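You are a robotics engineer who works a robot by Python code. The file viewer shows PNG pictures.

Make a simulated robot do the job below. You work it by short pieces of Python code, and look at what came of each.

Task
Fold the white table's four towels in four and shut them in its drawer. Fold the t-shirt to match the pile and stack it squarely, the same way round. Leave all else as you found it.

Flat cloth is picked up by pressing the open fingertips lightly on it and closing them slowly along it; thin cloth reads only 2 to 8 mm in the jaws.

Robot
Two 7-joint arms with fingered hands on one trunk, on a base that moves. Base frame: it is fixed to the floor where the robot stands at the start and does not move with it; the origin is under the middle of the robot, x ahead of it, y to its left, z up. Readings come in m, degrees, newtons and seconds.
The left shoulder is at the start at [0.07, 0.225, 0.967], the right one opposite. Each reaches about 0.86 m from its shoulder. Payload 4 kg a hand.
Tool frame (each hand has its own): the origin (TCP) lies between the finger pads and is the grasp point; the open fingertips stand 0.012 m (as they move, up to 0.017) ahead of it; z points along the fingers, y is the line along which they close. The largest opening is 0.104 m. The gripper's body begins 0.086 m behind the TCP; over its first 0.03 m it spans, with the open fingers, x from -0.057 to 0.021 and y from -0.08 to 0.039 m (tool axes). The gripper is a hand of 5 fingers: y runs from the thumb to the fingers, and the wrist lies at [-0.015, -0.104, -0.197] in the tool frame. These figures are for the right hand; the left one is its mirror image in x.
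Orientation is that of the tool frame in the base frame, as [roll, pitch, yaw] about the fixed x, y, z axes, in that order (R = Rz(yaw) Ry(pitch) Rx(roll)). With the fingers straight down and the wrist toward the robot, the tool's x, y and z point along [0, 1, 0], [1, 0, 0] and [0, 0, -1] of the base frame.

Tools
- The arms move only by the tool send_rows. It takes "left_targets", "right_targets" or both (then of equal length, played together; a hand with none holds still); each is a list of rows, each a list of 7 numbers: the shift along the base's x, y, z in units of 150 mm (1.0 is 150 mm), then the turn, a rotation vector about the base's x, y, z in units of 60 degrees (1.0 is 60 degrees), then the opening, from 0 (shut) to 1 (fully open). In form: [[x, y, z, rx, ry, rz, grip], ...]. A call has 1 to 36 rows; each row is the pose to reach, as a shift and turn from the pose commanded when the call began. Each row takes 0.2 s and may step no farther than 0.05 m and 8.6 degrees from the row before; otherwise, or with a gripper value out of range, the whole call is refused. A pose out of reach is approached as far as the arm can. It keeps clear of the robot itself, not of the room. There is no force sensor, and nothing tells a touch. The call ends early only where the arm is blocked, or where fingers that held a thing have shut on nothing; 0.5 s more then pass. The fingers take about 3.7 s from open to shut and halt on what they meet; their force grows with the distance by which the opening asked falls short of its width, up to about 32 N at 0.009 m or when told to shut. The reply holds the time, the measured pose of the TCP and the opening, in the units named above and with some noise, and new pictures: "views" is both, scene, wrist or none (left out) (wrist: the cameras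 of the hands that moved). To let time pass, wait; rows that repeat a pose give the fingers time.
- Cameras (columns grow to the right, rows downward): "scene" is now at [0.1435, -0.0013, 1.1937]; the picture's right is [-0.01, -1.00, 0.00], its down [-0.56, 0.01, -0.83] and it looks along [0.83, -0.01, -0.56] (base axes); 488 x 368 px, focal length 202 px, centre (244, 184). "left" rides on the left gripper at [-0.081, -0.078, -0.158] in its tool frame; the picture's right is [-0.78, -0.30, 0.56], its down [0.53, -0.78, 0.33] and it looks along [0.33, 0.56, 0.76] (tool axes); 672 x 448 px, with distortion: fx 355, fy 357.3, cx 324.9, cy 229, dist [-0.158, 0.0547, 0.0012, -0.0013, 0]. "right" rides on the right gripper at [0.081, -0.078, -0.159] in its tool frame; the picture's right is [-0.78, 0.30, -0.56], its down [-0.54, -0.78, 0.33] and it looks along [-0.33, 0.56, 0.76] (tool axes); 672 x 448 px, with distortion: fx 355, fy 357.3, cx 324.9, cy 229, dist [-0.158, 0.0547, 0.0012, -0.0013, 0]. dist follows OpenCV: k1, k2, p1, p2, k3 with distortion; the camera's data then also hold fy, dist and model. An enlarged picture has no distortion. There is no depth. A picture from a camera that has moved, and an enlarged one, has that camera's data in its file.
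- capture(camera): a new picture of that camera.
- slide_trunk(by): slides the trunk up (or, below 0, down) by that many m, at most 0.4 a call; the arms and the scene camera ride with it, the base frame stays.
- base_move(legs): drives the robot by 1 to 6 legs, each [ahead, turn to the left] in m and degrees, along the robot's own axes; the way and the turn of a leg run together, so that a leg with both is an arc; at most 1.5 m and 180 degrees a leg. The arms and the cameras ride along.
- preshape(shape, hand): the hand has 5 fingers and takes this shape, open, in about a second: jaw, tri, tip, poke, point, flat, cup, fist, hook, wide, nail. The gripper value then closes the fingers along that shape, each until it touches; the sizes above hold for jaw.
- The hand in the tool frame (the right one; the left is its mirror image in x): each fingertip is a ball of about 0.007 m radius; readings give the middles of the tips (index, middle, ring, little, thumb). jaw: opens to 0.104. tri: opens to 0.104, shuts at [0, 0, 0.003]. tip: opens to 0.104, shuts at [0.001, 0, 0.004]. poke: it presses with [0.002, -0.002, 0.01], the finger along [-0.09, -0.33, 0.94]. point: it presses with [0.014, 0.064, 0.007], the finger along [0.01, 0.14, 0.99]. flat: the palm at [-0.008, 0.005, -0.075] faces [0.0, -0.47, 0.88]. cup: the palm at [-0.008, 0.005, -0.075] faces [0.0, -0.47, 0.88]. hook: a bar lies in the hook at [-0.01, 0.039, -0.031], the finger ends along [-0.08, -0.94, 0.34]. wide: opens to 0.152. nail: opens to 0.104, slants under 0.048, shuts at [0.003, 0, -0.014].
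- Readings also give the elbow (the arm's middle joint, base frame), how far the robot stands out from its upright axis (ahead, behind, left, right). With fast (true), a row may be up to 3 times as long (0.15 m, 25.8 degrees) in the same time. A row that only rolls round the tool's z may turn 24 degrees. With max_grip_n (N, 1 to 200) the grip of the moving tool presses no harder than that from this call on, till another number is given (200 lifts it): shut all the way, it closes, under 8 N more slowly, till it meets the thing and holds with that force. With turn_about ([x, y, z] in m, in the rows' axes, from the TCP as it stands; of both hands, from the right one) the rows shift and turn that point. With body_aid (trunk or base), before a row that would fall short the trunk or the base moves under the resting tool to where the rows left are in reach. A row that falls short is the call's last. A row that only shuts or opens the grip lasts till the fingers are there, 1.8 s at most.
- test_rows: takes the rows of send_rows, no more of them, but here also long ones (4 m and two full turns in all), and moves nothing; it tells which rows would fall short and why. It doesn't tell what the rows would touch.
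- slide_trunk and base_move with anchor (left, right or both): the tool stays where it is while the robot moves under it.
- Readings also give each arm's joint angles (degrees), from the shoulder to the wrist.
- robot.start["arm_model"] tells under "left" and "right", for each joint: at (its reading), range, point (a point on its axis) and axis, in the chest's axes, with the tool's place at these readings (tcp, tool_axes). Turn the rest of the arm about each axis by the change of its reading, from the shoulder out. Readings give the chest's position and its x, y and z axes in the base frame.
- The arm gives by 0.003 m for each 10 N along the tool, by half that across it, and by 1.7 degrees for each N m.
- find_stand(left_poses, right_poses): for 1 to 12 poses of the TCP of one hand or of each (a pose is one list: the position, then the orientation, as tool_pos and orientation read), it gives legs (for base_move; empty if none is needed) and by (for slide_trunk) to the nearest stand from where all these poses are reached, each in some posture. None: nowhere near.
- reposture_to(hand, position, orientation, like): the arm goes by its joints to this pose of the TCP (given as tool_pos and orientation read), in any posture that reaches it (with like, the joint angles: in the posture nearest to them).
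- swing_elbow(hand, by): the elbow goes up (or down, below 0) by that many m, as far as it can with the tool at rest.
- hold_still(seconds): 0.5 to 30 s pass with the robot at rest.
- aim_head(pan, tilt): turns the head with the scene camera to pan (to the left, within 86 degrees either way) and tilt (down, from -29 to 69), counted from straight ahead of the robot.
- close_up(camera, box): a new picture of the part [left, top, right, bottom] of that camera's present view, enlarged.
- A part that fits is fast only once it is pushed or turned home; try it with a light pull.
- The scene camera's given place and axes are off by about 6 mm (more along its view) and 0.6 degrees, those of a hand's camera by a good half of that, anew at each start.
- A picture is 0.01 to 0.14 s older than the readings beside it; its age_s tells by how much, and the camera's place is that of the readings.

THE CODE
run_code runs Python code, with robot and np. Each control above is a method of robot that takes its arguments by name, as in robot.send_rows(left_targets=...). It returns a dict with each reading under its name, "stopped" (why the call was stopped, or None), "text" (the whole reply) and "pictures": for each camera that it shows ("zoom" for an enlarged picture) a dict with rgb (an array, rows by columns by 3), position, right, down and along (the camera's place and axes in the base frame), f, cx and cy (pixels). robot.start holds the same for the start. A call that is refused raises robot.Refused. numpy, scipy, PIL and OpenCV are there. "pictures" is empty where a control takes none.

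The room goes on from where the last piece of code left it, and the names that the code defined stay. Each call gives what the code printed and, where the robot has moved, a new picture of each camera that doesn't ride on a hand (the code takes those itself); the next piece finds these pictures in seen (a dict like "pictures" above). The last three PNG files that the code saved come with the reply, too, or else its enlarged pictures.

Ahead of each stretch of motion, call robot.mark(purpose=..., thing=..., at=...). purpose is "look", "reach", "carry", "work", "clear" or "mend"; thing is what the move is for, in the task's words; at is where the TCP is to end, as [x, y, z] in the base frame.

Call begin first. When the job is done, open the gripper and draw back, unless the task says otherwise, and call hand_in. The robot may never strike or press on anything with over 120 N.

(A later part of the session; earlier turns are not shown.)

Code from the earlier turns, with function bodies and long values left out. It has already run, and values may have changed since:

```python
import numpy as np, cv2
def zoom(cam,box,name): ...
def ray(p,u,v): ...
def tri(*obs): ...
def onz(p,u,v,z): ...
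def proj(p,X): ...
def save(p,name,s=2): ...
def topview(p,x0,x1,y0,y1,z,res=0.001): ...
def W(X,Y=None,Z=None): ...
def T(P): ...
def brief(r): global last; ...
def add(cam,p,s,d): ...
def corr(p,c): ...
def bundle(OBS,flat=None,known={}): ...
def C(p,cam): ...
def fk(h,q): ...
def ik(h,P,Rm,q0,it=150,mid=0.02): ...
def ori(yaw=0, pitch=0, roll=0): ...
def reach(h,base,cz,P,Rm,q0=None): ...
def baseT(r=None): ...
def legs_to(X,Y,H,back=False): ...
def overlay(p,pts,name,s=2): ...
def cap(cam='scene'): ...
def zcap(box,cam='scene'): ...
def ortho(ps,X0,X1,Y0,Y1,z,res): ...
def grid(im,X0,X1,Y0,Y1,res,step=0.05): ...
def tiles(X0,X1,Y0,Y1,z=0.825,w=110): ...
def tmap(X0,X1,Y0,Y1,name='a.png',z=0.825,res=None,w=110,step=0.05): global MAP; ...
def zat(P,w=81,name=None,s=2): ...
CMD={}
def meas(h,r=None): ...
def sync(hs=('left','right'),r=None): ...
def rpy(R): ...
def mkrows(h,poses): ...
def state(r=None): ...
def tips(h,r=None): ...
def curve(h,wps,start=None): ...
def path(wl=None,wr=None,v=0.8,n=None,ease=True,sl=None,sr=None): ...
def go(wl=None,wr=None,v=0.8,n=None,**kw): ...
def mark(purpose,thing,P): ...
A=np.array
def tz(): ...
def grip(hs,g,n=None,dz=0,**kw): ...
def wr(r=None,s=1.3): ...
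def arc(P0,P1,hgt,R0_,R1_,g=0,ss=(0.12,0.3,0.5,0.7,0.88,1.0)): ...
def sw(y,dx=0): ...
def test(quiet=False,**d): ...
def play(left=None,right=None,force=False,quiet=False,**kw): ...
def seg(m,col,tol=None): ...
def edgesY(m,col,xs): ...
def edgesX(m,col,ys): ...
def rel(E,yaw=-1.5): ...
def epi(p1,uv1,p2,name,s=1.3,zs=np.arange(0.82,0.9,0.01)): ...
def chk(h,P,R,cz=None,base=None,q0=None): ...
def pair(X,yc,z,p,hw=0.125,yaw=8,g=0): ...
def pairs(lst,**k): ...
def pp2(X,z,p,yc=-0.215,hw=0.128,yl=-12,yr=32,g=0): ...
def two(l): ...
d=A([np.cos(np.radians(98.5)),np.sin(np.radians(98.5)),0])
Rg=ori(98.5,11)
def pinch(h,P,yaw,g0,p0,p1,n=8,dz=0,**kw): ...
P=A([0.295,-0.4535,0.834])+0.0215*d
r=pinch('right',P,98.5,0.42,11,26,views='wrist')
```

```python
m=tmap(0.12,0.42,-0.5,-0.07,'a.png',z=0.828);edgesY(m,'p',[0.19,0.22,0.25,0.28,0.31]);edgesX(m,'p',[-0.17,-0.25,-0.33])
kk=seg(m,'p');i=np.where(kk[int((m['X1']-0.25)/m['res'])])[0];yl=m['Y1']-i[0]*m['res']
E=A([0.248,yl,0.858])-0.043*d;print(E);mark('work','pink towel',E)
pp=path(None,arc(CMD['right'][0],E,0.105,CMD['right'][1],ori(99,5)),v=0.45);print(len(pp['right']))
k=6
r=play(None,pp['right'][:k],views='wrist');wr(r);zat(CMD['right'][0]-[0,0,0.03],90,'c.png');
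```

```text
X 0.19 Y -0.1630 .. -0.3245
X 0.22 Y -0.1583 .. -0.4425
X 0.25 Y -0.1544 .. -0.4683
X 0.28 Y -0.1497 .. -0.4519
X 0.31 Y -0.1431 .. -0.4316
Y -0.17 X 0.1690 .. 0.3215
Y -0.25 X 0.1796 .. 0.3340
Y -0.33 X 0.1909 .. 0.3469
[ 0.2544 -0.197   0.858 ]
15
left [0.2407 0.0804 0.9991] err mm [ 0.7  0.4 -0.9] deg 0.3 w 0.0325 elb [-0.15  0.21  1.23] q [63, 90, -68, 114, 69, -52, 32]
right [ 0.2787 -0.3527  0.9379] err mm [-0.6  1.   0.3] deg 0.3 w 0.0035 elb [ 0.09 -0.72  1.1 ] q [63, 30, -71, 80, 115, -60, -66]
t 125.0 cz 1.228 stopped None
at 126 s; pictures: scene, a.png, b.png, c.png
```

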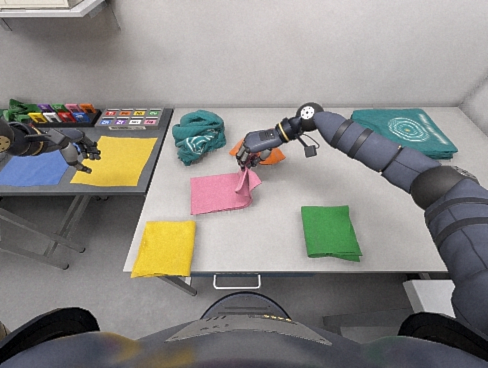

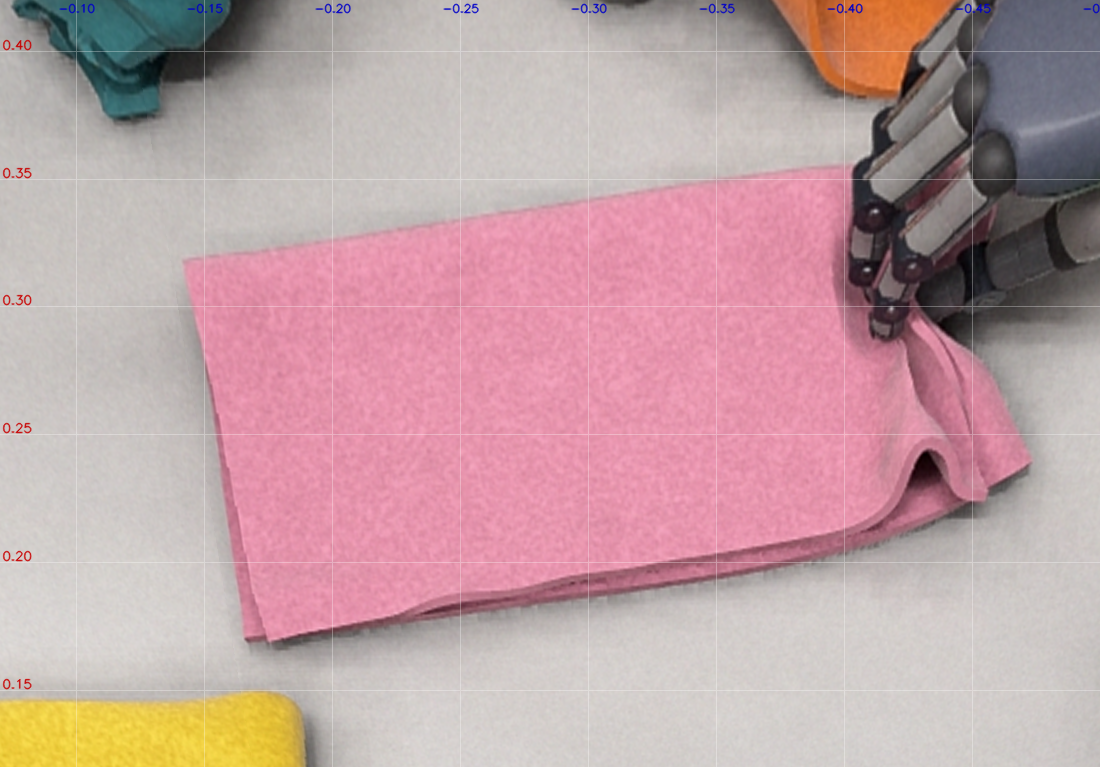

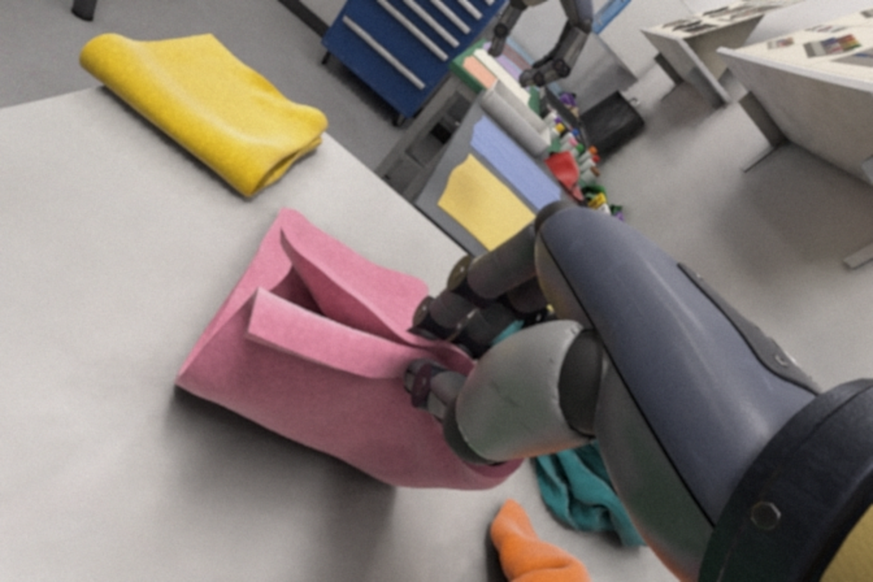

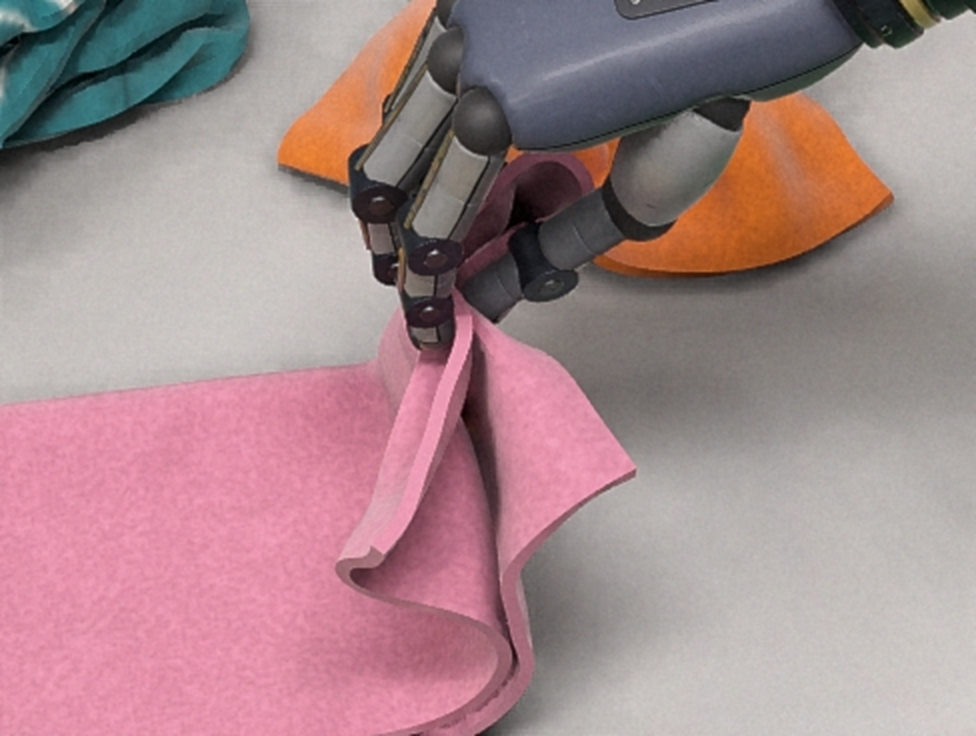

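```python
r=play(None,pp['right'][k:],views='wrist');wr(r)
m=tmap(0.12,0.40,-0.40,-0.08,'c.png',z=0.832);edgesY(m,'p',[0.19,0.22,0.25])
```

```text
left [0.2407 0.08   0.9994] err mm [ 0.7 -0.  -0.6] deg 0.3 w 0.0325 elb [-0.15  0.21  1.23] q [63, 90, -68, 114, 69, -52, 32]
right [ 0.2541 -0.1967  0.8575] err mm [-0.3  0.3 -0.5] deg 0.3 w 0.0032 elb [ 0.12 -0.57  1.09] q [66, 3, -86, 64, 99, -51, -51]
t 128.7 cz 1.2281 stopped None
X 0.19 Y -0.1606 .. -0.3180
X 0.22 Y -0.1481 .. -0.3152
X 0.25 Y -0.1547 .. -0.3090
at 129 s; pictures: scene, b.png, c.png
```

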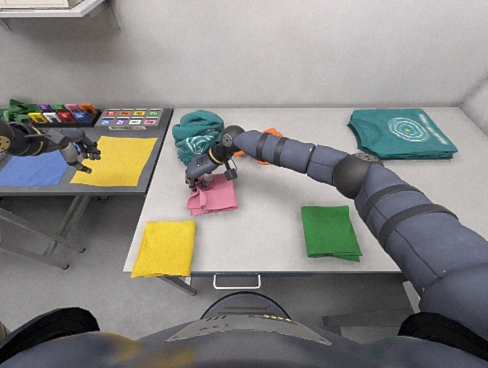

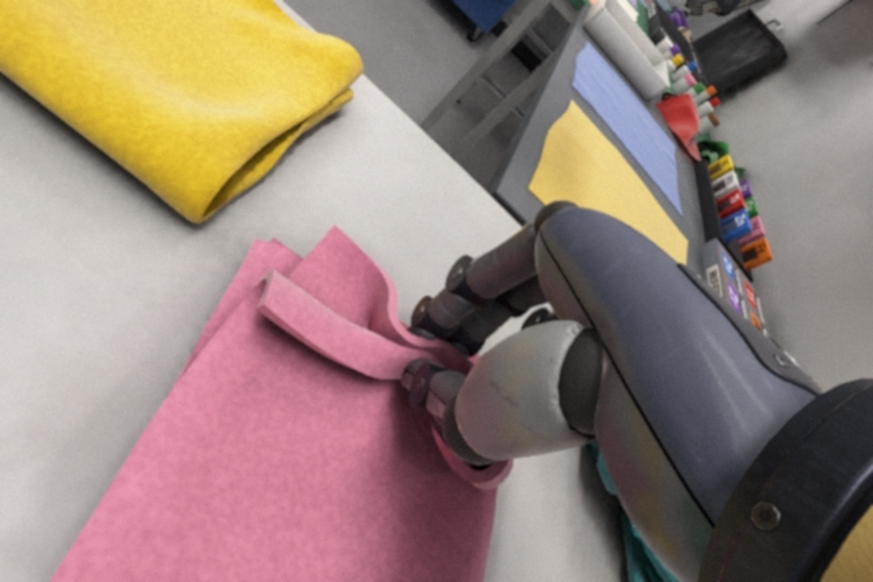

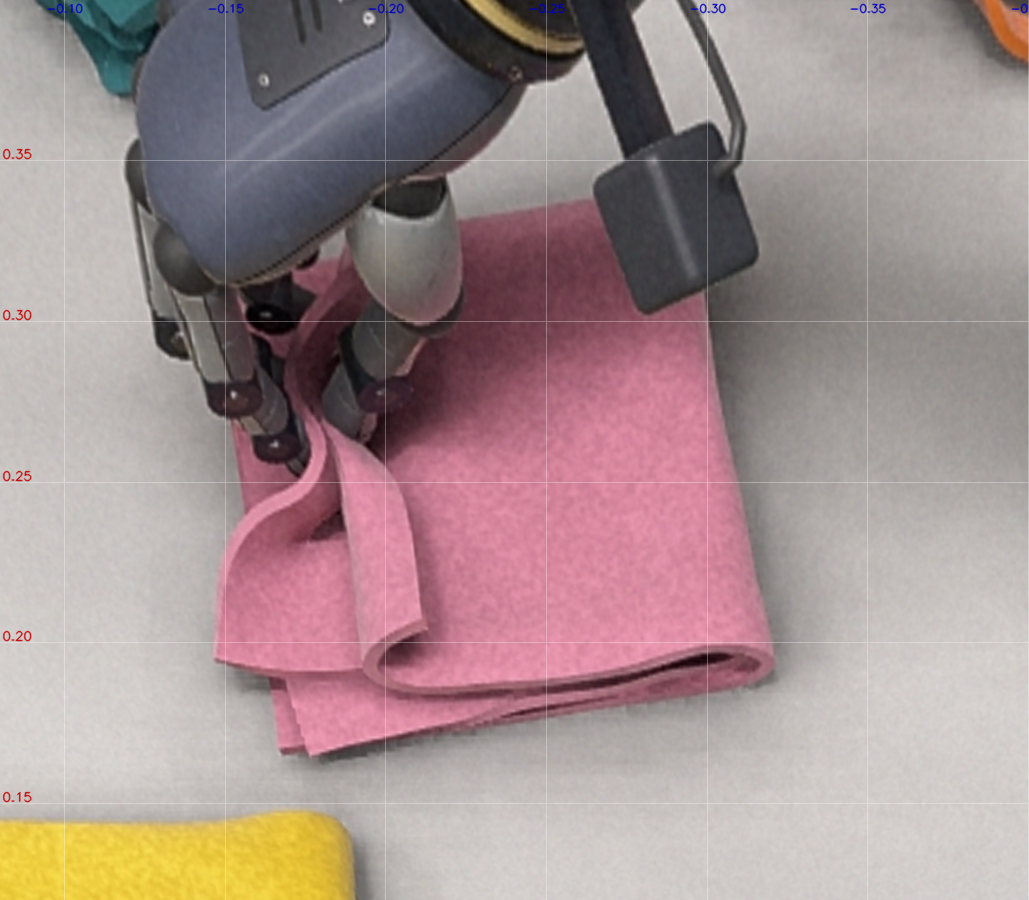

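```python
E=E+[-0.007,0,0];mark('clear','pink towel',(0.3,-0.55,0.98))
r=go(None,[(E+[0,0.0,0.002],ori(99,2),0.0),(E+[0,0.001,0.006],ori(99,-3),0.15),(E+[0,0.005,0.011],ori(99,-5),0.35)],n=6,quiet=True)
r=go(None,[(E+[0,0.012,0.035],ori(97,-3),0.35),(E+[0.0,-0.02,0.08],ori(85,0),0.35),(A([0.30,-0.42,0.98]),ori(55,3),0.32),(A([0.38,-0.58,0.95]),ori(35,5),0.32)],v=0.9,views='wrist');wr(r)
Rb=C(r['pictures']['right'],'right')
m=tmap(0.12,0.62,-0.60,-0.08,'c.png',z=0.832)
```

```text
left [0.2405 0.0801 0.9994] err mm [ 0.5  0.1 -0.6] deg 0.3 w 0.0325 elb [-0.15  0.21  1.23] q [63, 90, -68, 114, 69, -52, 32]
right [ 0.3802 -0.5803  0.9503] err mm [ 0.2 -0.3  0.3] deg 0.0 w 0.035 elb [ 0.03 -0.83  1.18] q [76, 53, -86, 89, 81, -41, 1]
t 133.9 cz 1.2274 stopped None
at 134 s; pictures: scene, b.png, c.png
```

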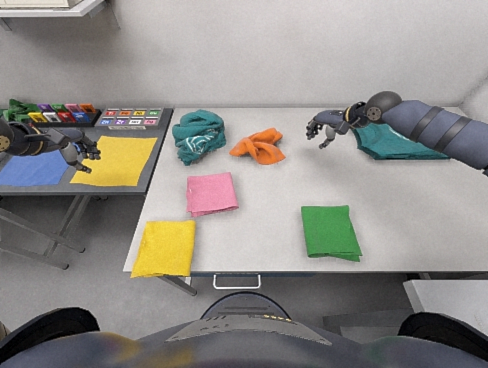

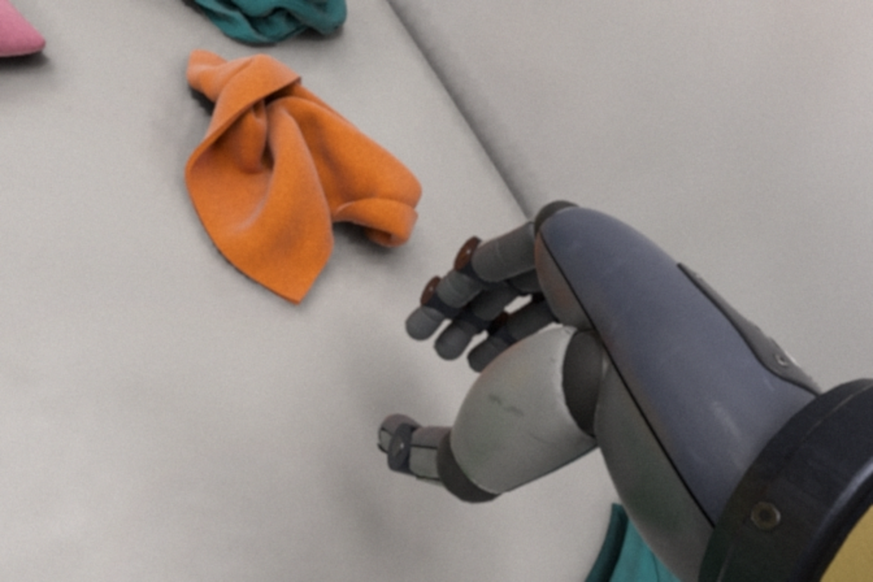

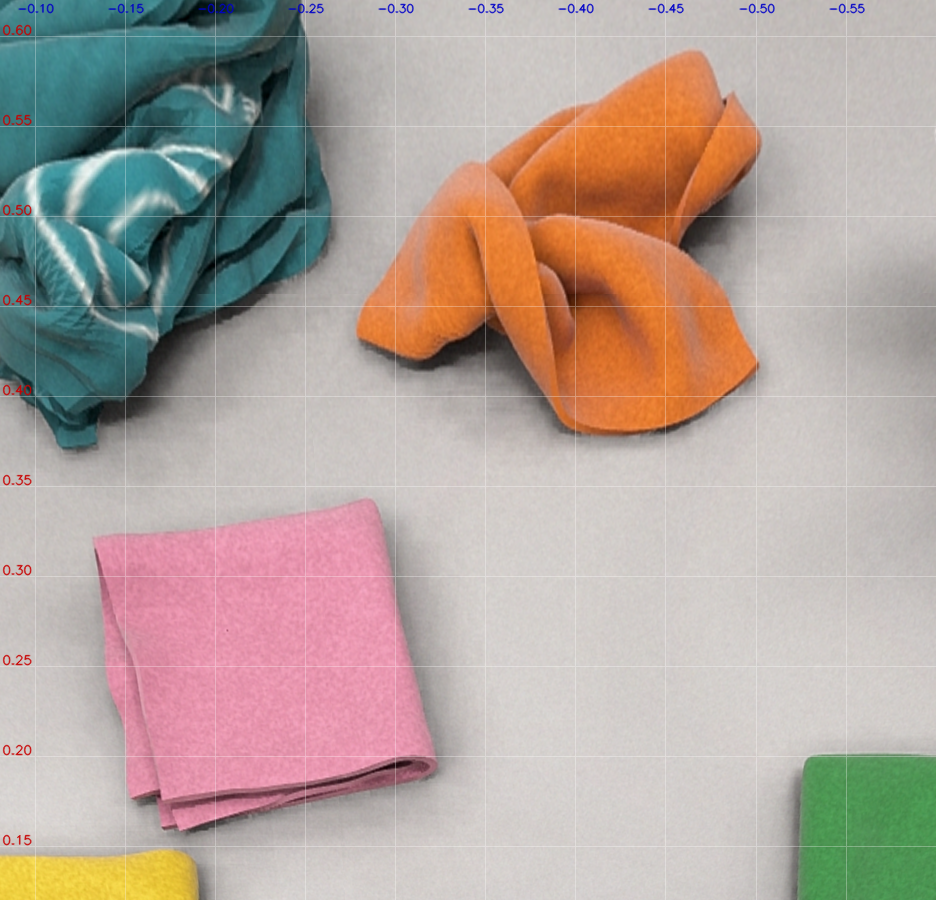

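```python
ZR=zcap([120,20,330,160],'right');save(ZR,'a.png',1.3)
Zo=zat((0.48,-0.39,0.84),70,'b.png')
save(cap('left'),'c.png',1.3)
print(T(tri((Rb,299/1.3,302/1.3),(MAP['ps'][0],*proj(MAP['ps'][0],W(0.417,-0.501,0.832))[0]))[0]))
```

```text
[ 0.42   -0.5022  0.828 ]
at 134 s; pictures: a.png, b.png, c.png
```

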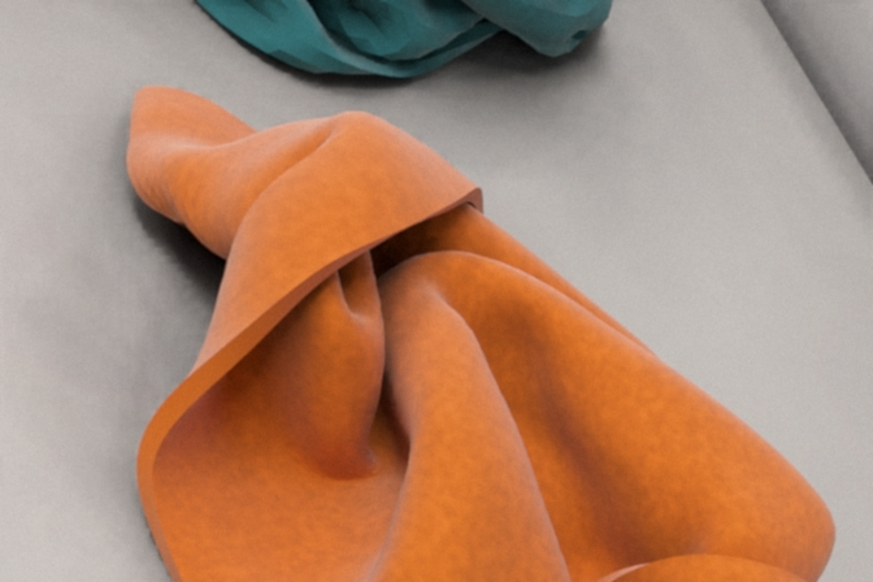

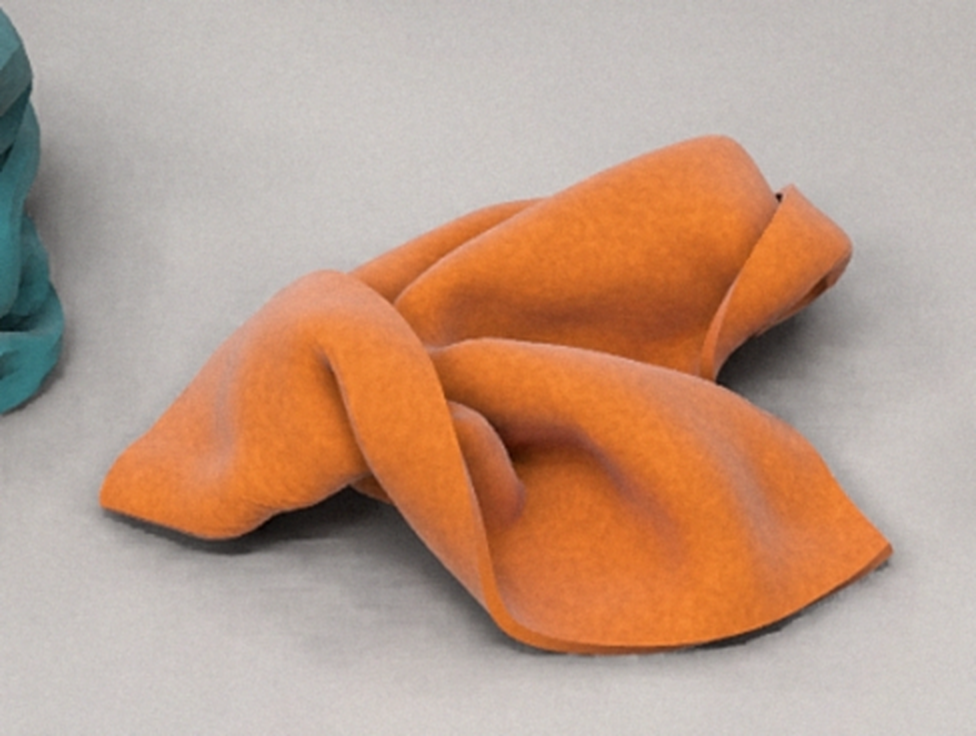

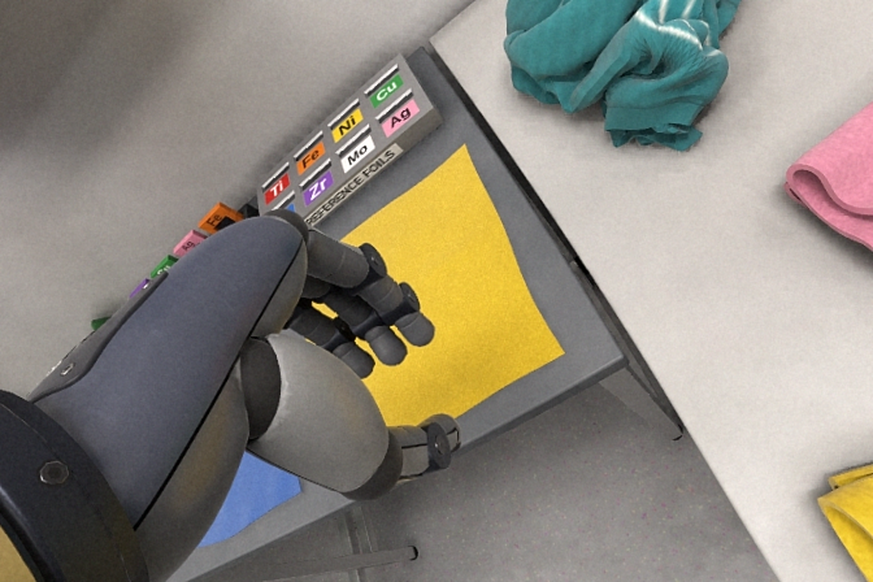

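```python
P=A([0.424,-0.4665,0.8335]);mark('reach','orange towel',P)
r=go(None,[(P+[-0.005,-0.01,0.045],ori(37,6),0.32),(P,ori(37,6),0.32)],v=0.7,views='wrist');save(r['pictures']['right'],'a.png',1.3);print(tips('right')[[0,1,4]])
r=pinch('right',P,37,0.32,6,14,n=6,views='wrist');wr(r);print(tips('right')[[0,1,4]])
zat(P,60,'c.png');
```

```text
left [0.2399 0.0802 0.9997] err mm [-0.1  0.2 -0.3] deg 0.3 w 0.0325 elb [-0.15  0.21  1.23] q [63, 90, -68, 114, 69, -52, 32]
right [ 0.4241 -0.4664  0.8356] err mm [0.1 0.1 2.1] deg 0.2 w 0.035 elb [ 0.1  -0.72  1.12] q [68, 30, -91, 68, 73, -29, 5]
t 135.5 cz 1.2284 stopped None
[[ 0.4391 -0.4463  0.8339]
 [ 0.4496 -0.4607  0.834 ]
 [ 0.4045 -0.4808  0.8309]]
left [0.2406 0.0799 0.9995] err mm [ 0.6 -0.1 -0.5] deg 0.3 w 0.0325 elb [-0.15  0.21  1.23] q [63, 90, -68, 114, 69, -52, 32]
right [ 0.4235 -0.4672  0.8337] err mm [-0.5 -0.7  0.2] deg 0.3 w 0.0053 elb [ 0.08 -0.74  1.11] q [64, 34, -89, 72, 66, -20, 9]
t 137.2 cz 1.2283 stopped None
[[ 0.4219 -0.4516  0.8324]
 [ 0.4388 -0.4685  0.8331]
 [ 0.4232 -0.467   0.8343]]
at 138 s; pictures: scene, a.png, b.png, c.png
```

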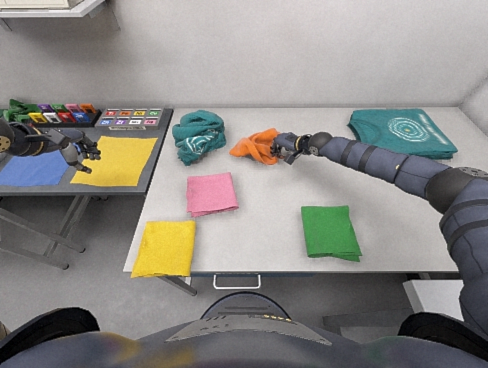

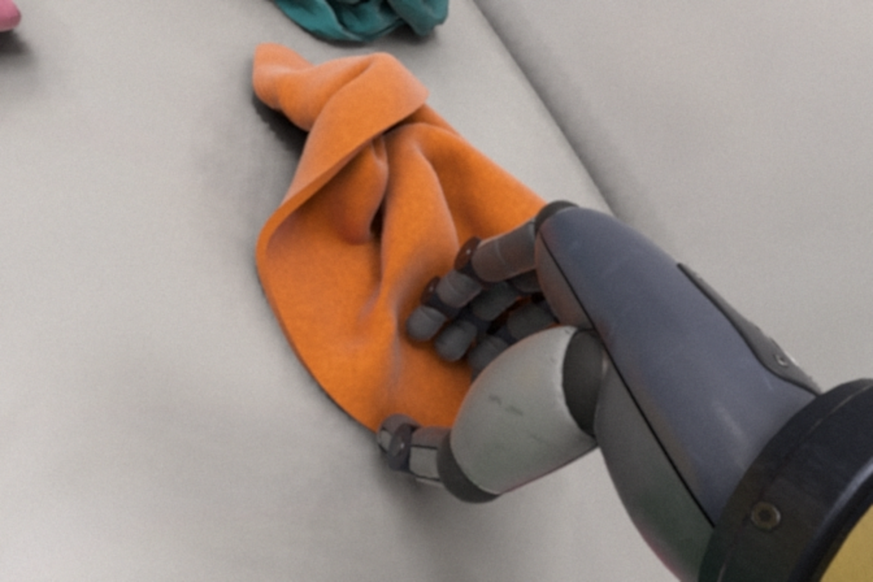

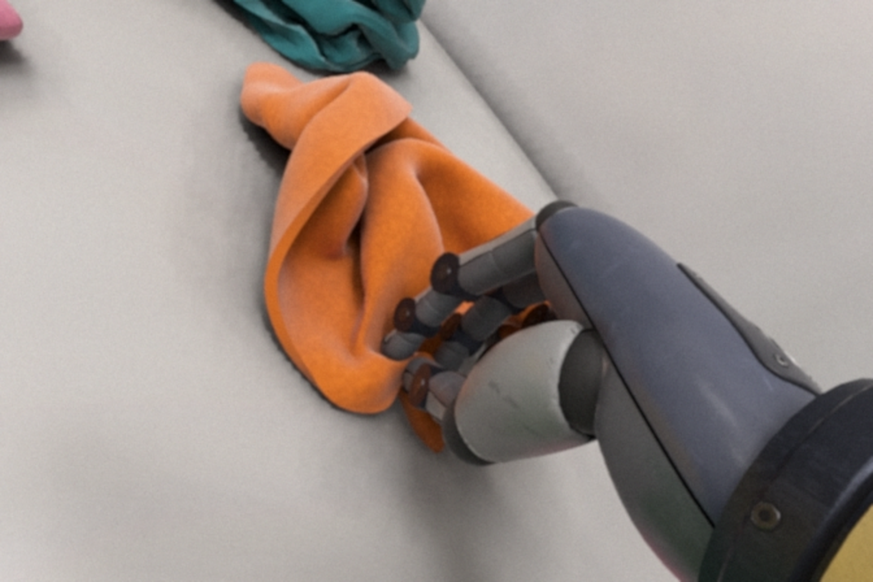

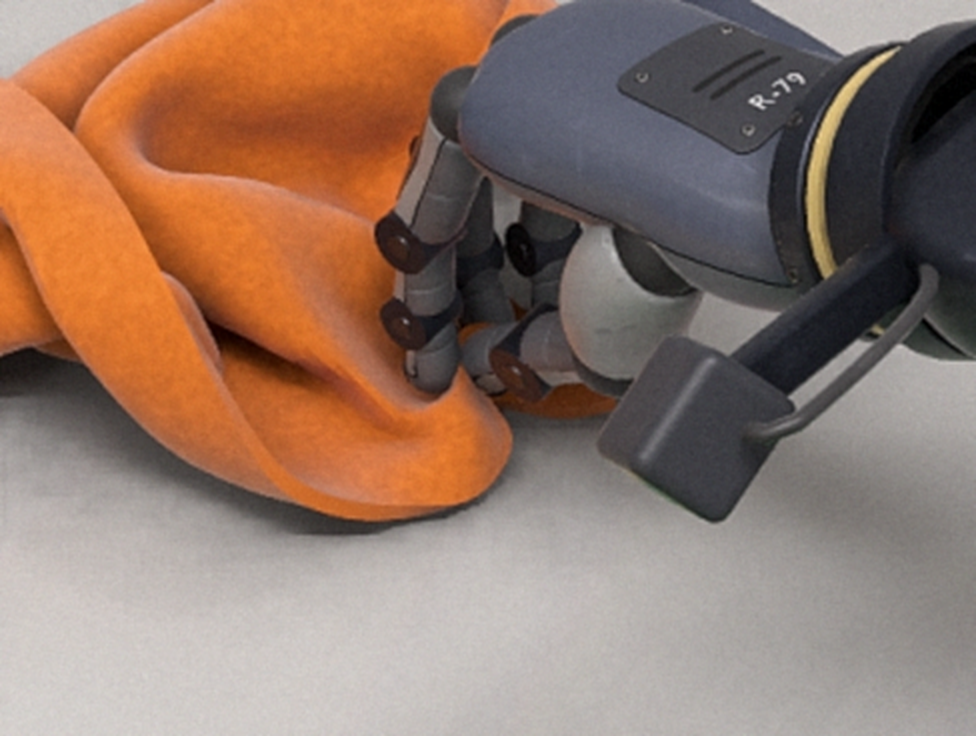

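```python
mark('work','orange towel',(0.38,-0.52,1.27))
wr_=[(P+[0,0,0.06],ori(35,14),0),(A([0.43,-0.46,1.05]),ori(25,18),0),(A([0.41,-0.48,1.2]),ori(15,25),0),(A([0.38,-0.52,1.27]),ori(15,30),0)]
wl=[(A([0.25,0.05,1.0]),ori(0,0,-5),0.4),(A([0.28,-0.05,1.0]),ori(0,5,-25),0.5),(A([0.31,-0.18,1.0]),ori(0,15,-45),0.6),(A([0.33,-0.27,1.0]),ori(0,20,-60),0.6)]
r=go(wl,wr_,v=0.6,views='wrist');wr(r)
zat((0.38,-0.50,1.05),170,'c.png');
```

```text
left [ 0.3306 -0.2695  0.9997] err mm [ 0.6  0.5 -0.3] deg 0.4 w 0.0611 elb [-0.02  0.12  1.07] q [41, 51, -59, 105, 46, -7, 70]
right [ 0.3802 -0.5199  1.2698] err mm [ 0.2  0.1 -0.2] deg 0.1 w 0.0008 elb [ 0.04 -0.82  1.25] q [95, 50, -67, 107, 56, -65, 45]
t 141.6 cz 1.2287 stopped None
at 143 s; pictures: scene, a.png, b.png, c.png
```

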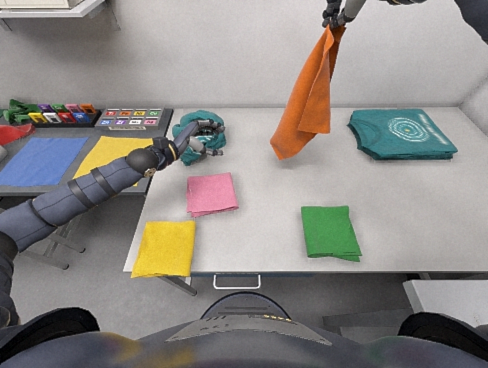

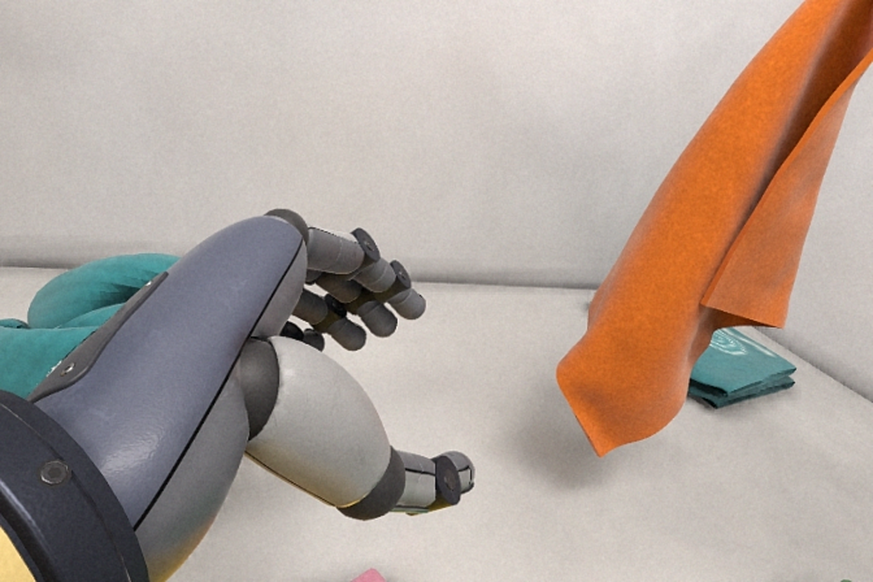

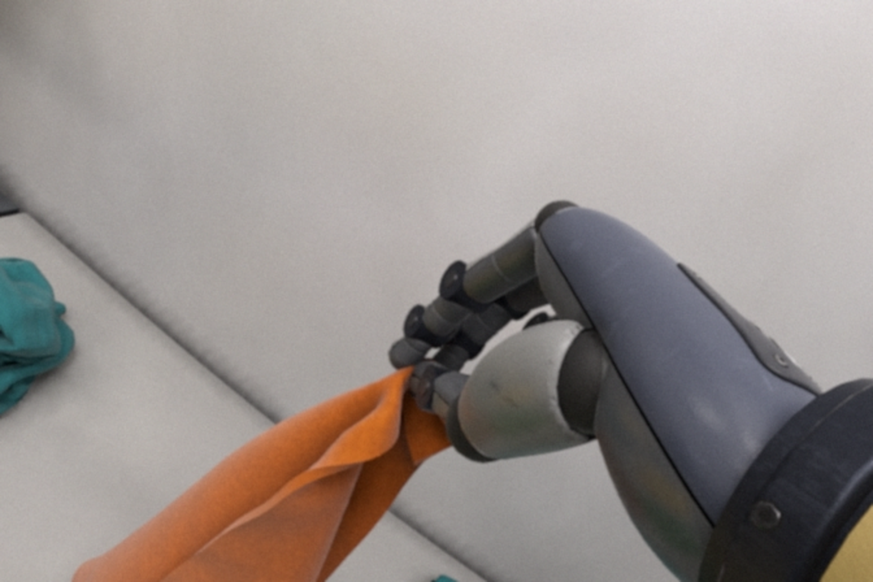

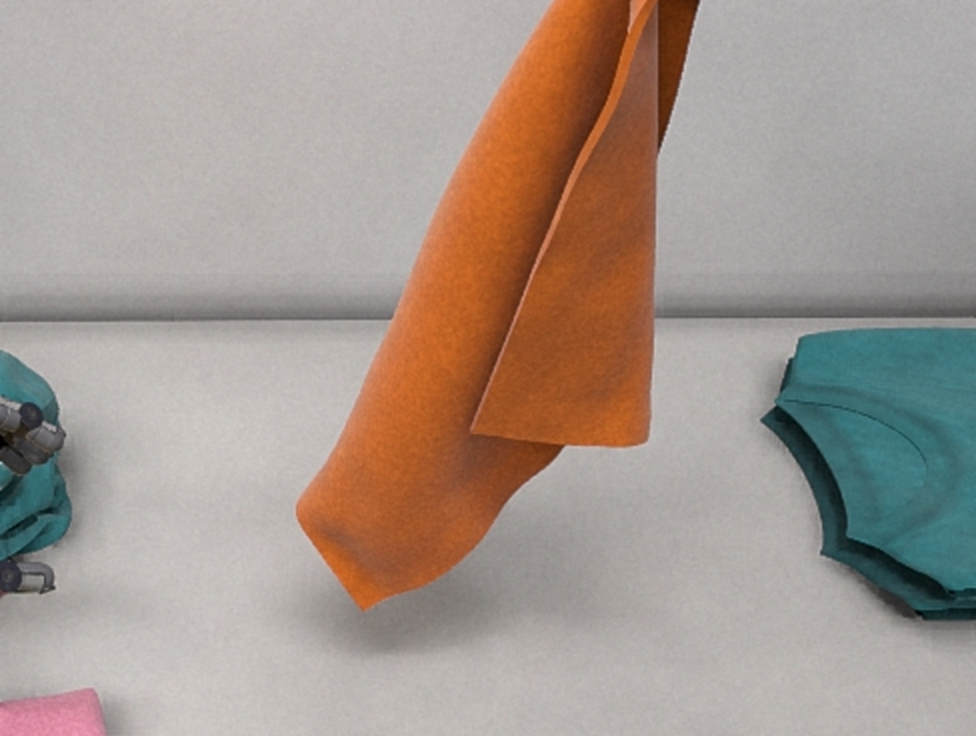

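```python
Zs=zat((0.38,-0.50,1.05),170);Lc=cap('left');ZL=zcap([400,60,672,360],'left')
epi(Zs,[(472/2,431/2),(645/2,443/2),(366/2,609/2),(297/2,512/2),(500/2,360/2),(400/2,310/2)],Lc,'a.png',zs=np.arange(0.86,1.12,0.01))
save(Zs,'b.png');save(ZL,'c.png',1.3)
for nm,a,b in [('corner',(472,431),(701,305)),('fold',(645,443),(782,327)),('low',(366,609),(600,457)),('lowl',(297,512),(556,373))]:
    X,e=tri((Zs,a[0]/2,a[1]/2),(Lc,b[0]/1.3,b[1]/1.3));print(nm,T(X),e)
```

```text
corner [ 0.3511 -0.4918  1.0314] [0.0017, 0.0017]
fold [ 0.3269 -0.5722  1.0354] [0.0084, 0.0084]
low [ 0.3387 -0.4523  0.9084] [0.0033, 0.0033]
lowl [ 0.3757 -0.4103  0.9564] [0.0012, 0.0012]
at 147 s; pictures: a.png, b.png, c.png
```

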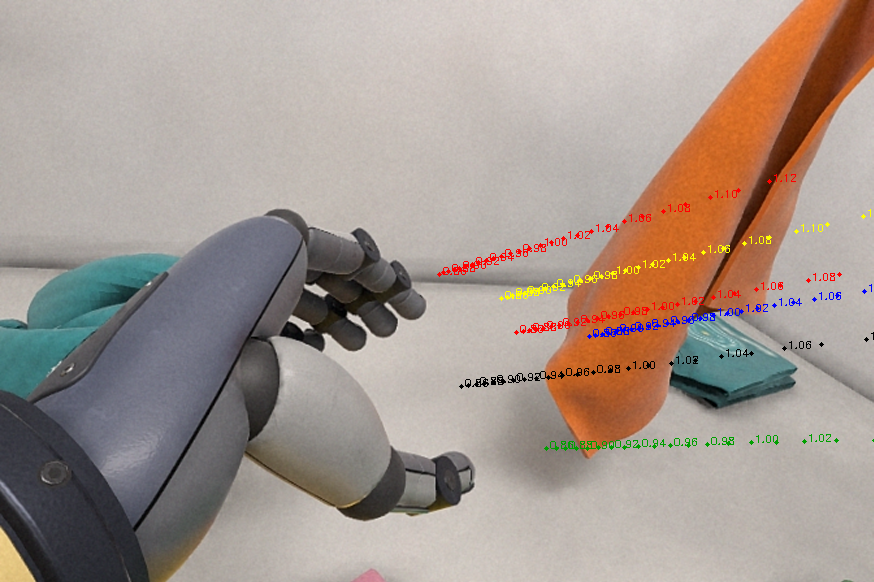

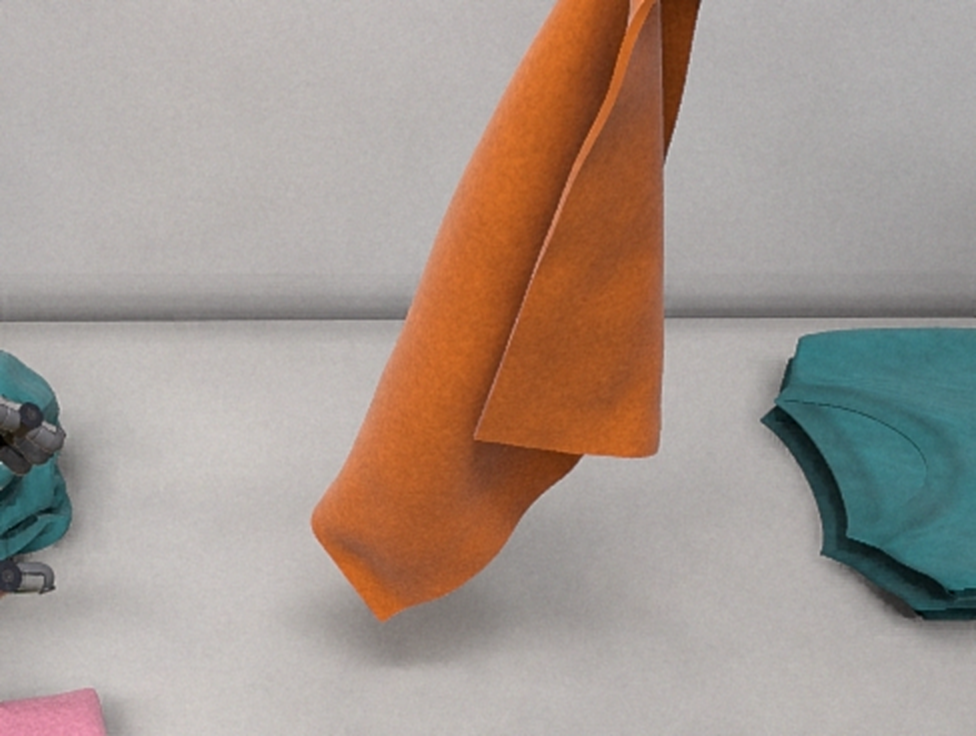

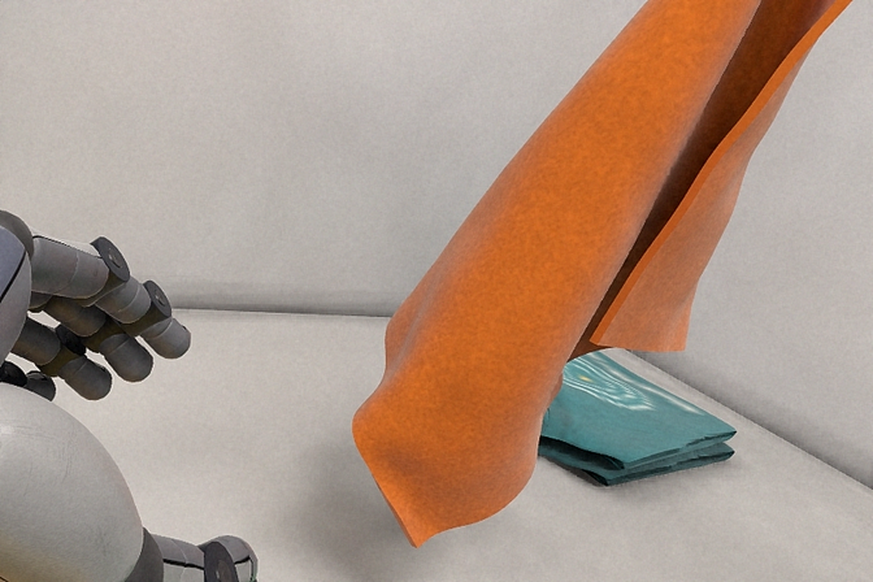

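```python
Rg=ori(25,0,-90);zt=Rg[:,2];yt=Rg[:,1]
P=A([0.342,-0.512,1.052]);mark('reach','orange towel',P)
r=go([(P-0.075*zt-0.0*yt,Rg,0.3)],None,v=0.6,views='wrist');wr(r)
Zs=zat((0.35,-0.49,1.05),110,'b.png');Lc=cap('left');save(Lc,'a.png',1.3);ZL=zcap([250,150,550,350],'left');save(ZL,'c.png',1.3)
```

```text
left [ 0.3113 -0.4441  1.0516] err mm [ 1.  -0.1 -0.4] deg 0.3 w 0.0296 elb [-0.11 -0.17  0.91] q [8, -6, -30, 108, -6, -28, 94]
right [ 0.3804 -0.5205  1.2695] err mm [ 0.4 -0.5 -0.5] deg 0.1 w 0.0008 elb [ 0.04 -0.82  1.25] q [95, 50, -67, 107, 56, -65, 45]
t 149.4 cz 1.2279 stopped None
at 150 s; pictures: scene, b.png, a.png, c.png
```

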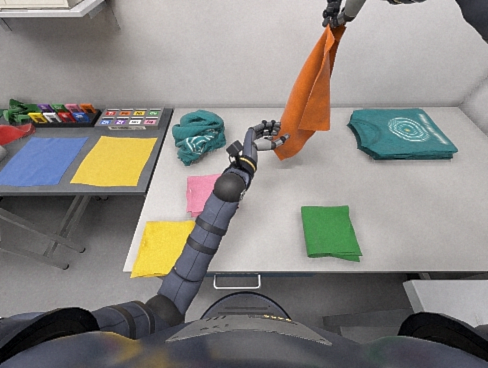

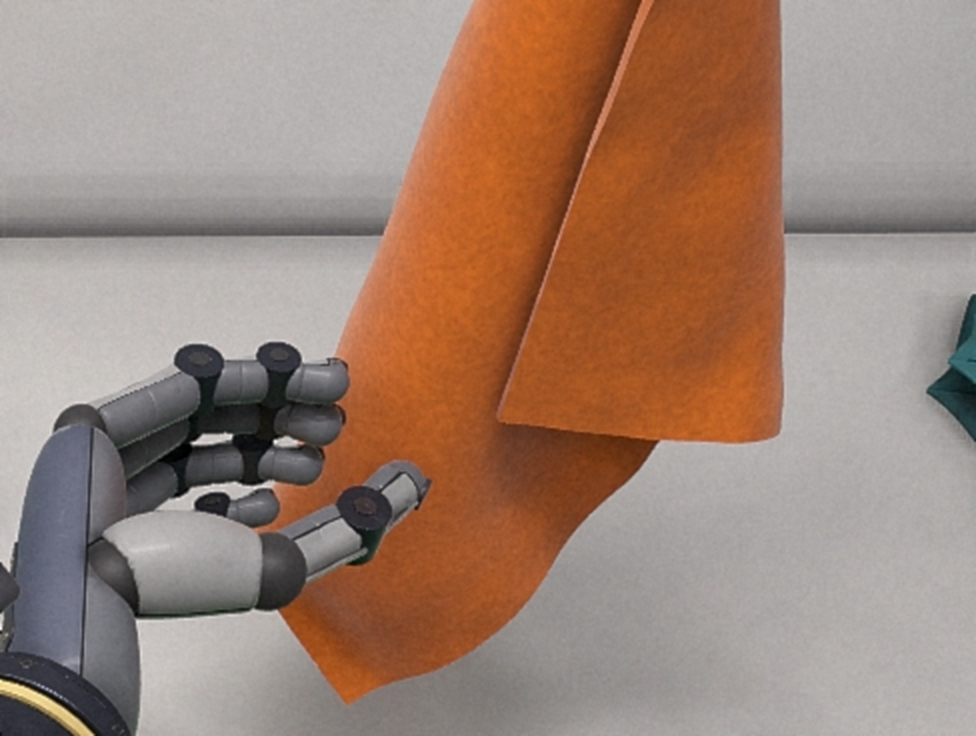

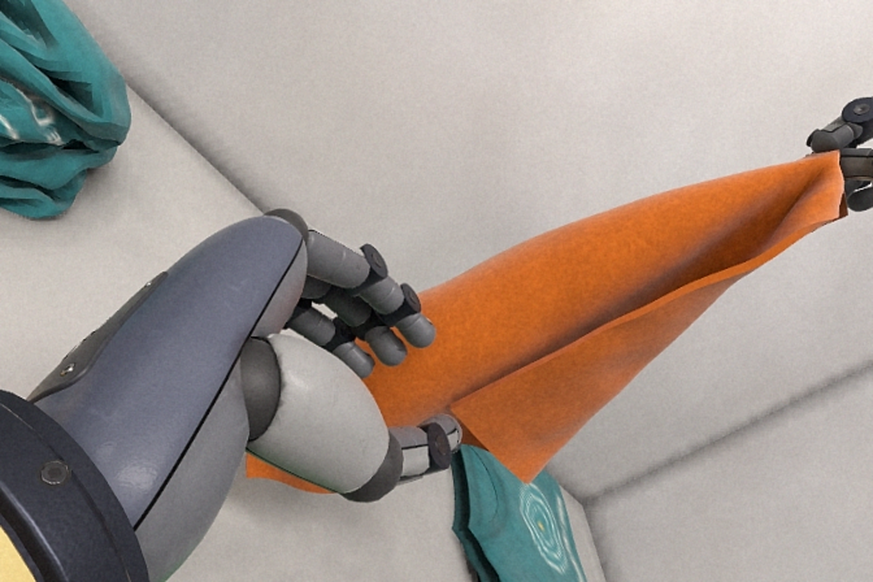

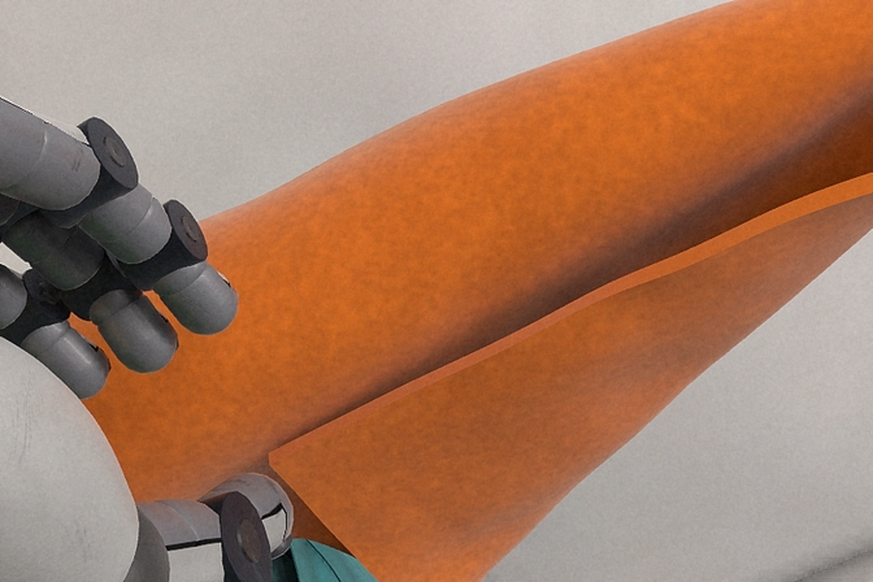

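```python
X,e=tri((Zs,499/2,420/2),(ZL,270/1.3,462/1.3));print(T(X),e)
X,e=tri((Zs,770/2,436/2),(Lc,527/1.3,483/1.3));print(T(X),e)
print(tips('left'))
# where the scene rays meet the edge seen from the hand
epi(Zs,[(499/2,420/2),(525/2,340/2),(560/2,240/2)],ZL,'a.png',zs=np.arange(1.0,1.16,0.01))
for z in (1.0,1.02,1.04):print(T(onz(Zs,499/2,420/2,z)))
```

```text
[ 0.3498 -0.4981  1.029 ] [0.0002, 0.0002]
[ 0.3467 -0.5876  1.0253] [0.0, 0.0]
[[ 0.3323 -0.4392  1.0578]
 [ 0.3336 -0.4374  1.0407]
 [ 0.332  -0.4345  1.0249]
 [ 0.3296 -0.423   1.0083]
 [ 0.295  -0.4552  1.0517]]
[ 0.3847 -0.5093  1.    ]
[ 0.3608 -0.5015  1.02  ]
[ 0.337  -0.4938  1.04  ]
at 150 s; pictures: a.png
```

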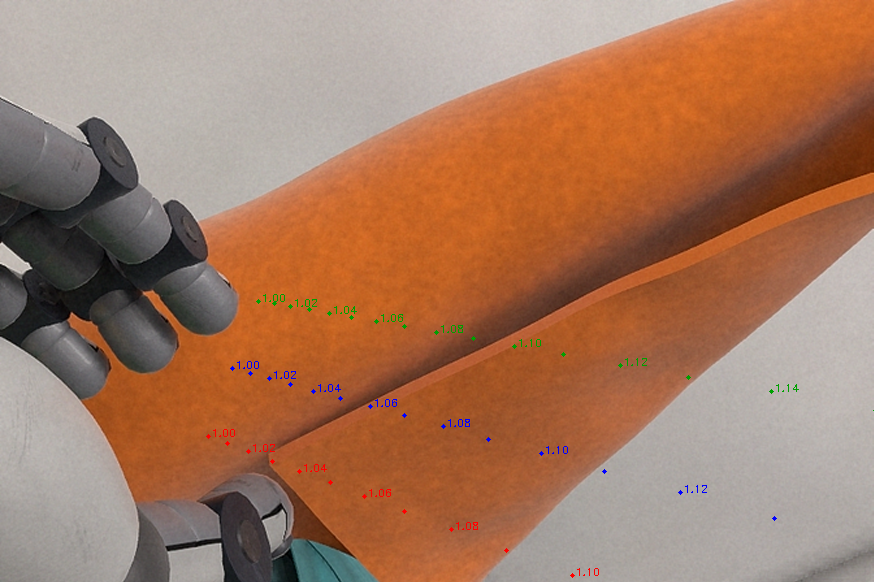

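```python
Rg=ori(42,0,-88)
P=A([0.346,-0.526,1.054])
r=go([(A([0.335,-0.478,1.054]),ori(36,0,-88),0.3),(A([0.346,-0.498,1.054]),Rg,0.3),(P,Rg,0.3)],None,v=0.3,views='wrist');wr(r)
Zs=zat((0.35,-0.51,1.05),80,'b.png');ZL=zcap([220,150,480,350],'left');save(ZL,'c.png',1.3)
```

```text
left [ 0.3467 -0.5262  1.054 ] err mm [ 0.7 -0.2  0. ] deg 0.3 w 0.0322 elb [ 0.06 -0.15  0.99] q [43, -2, -72, 88, -42, -67, 165]
right [ 0.3803 -0.5202  1.2696] err mm [ 0.3 -0.2 -0.4] deg 0.1 w 0.0008 elb [ 0.04 -0.82  1.25] q [95, 50, -67, 107, 56, -65, 45]
t 154.1 cz 1.2285 stopped None
at 156 s; pictures: scene, a.png, b.png, c.png
```

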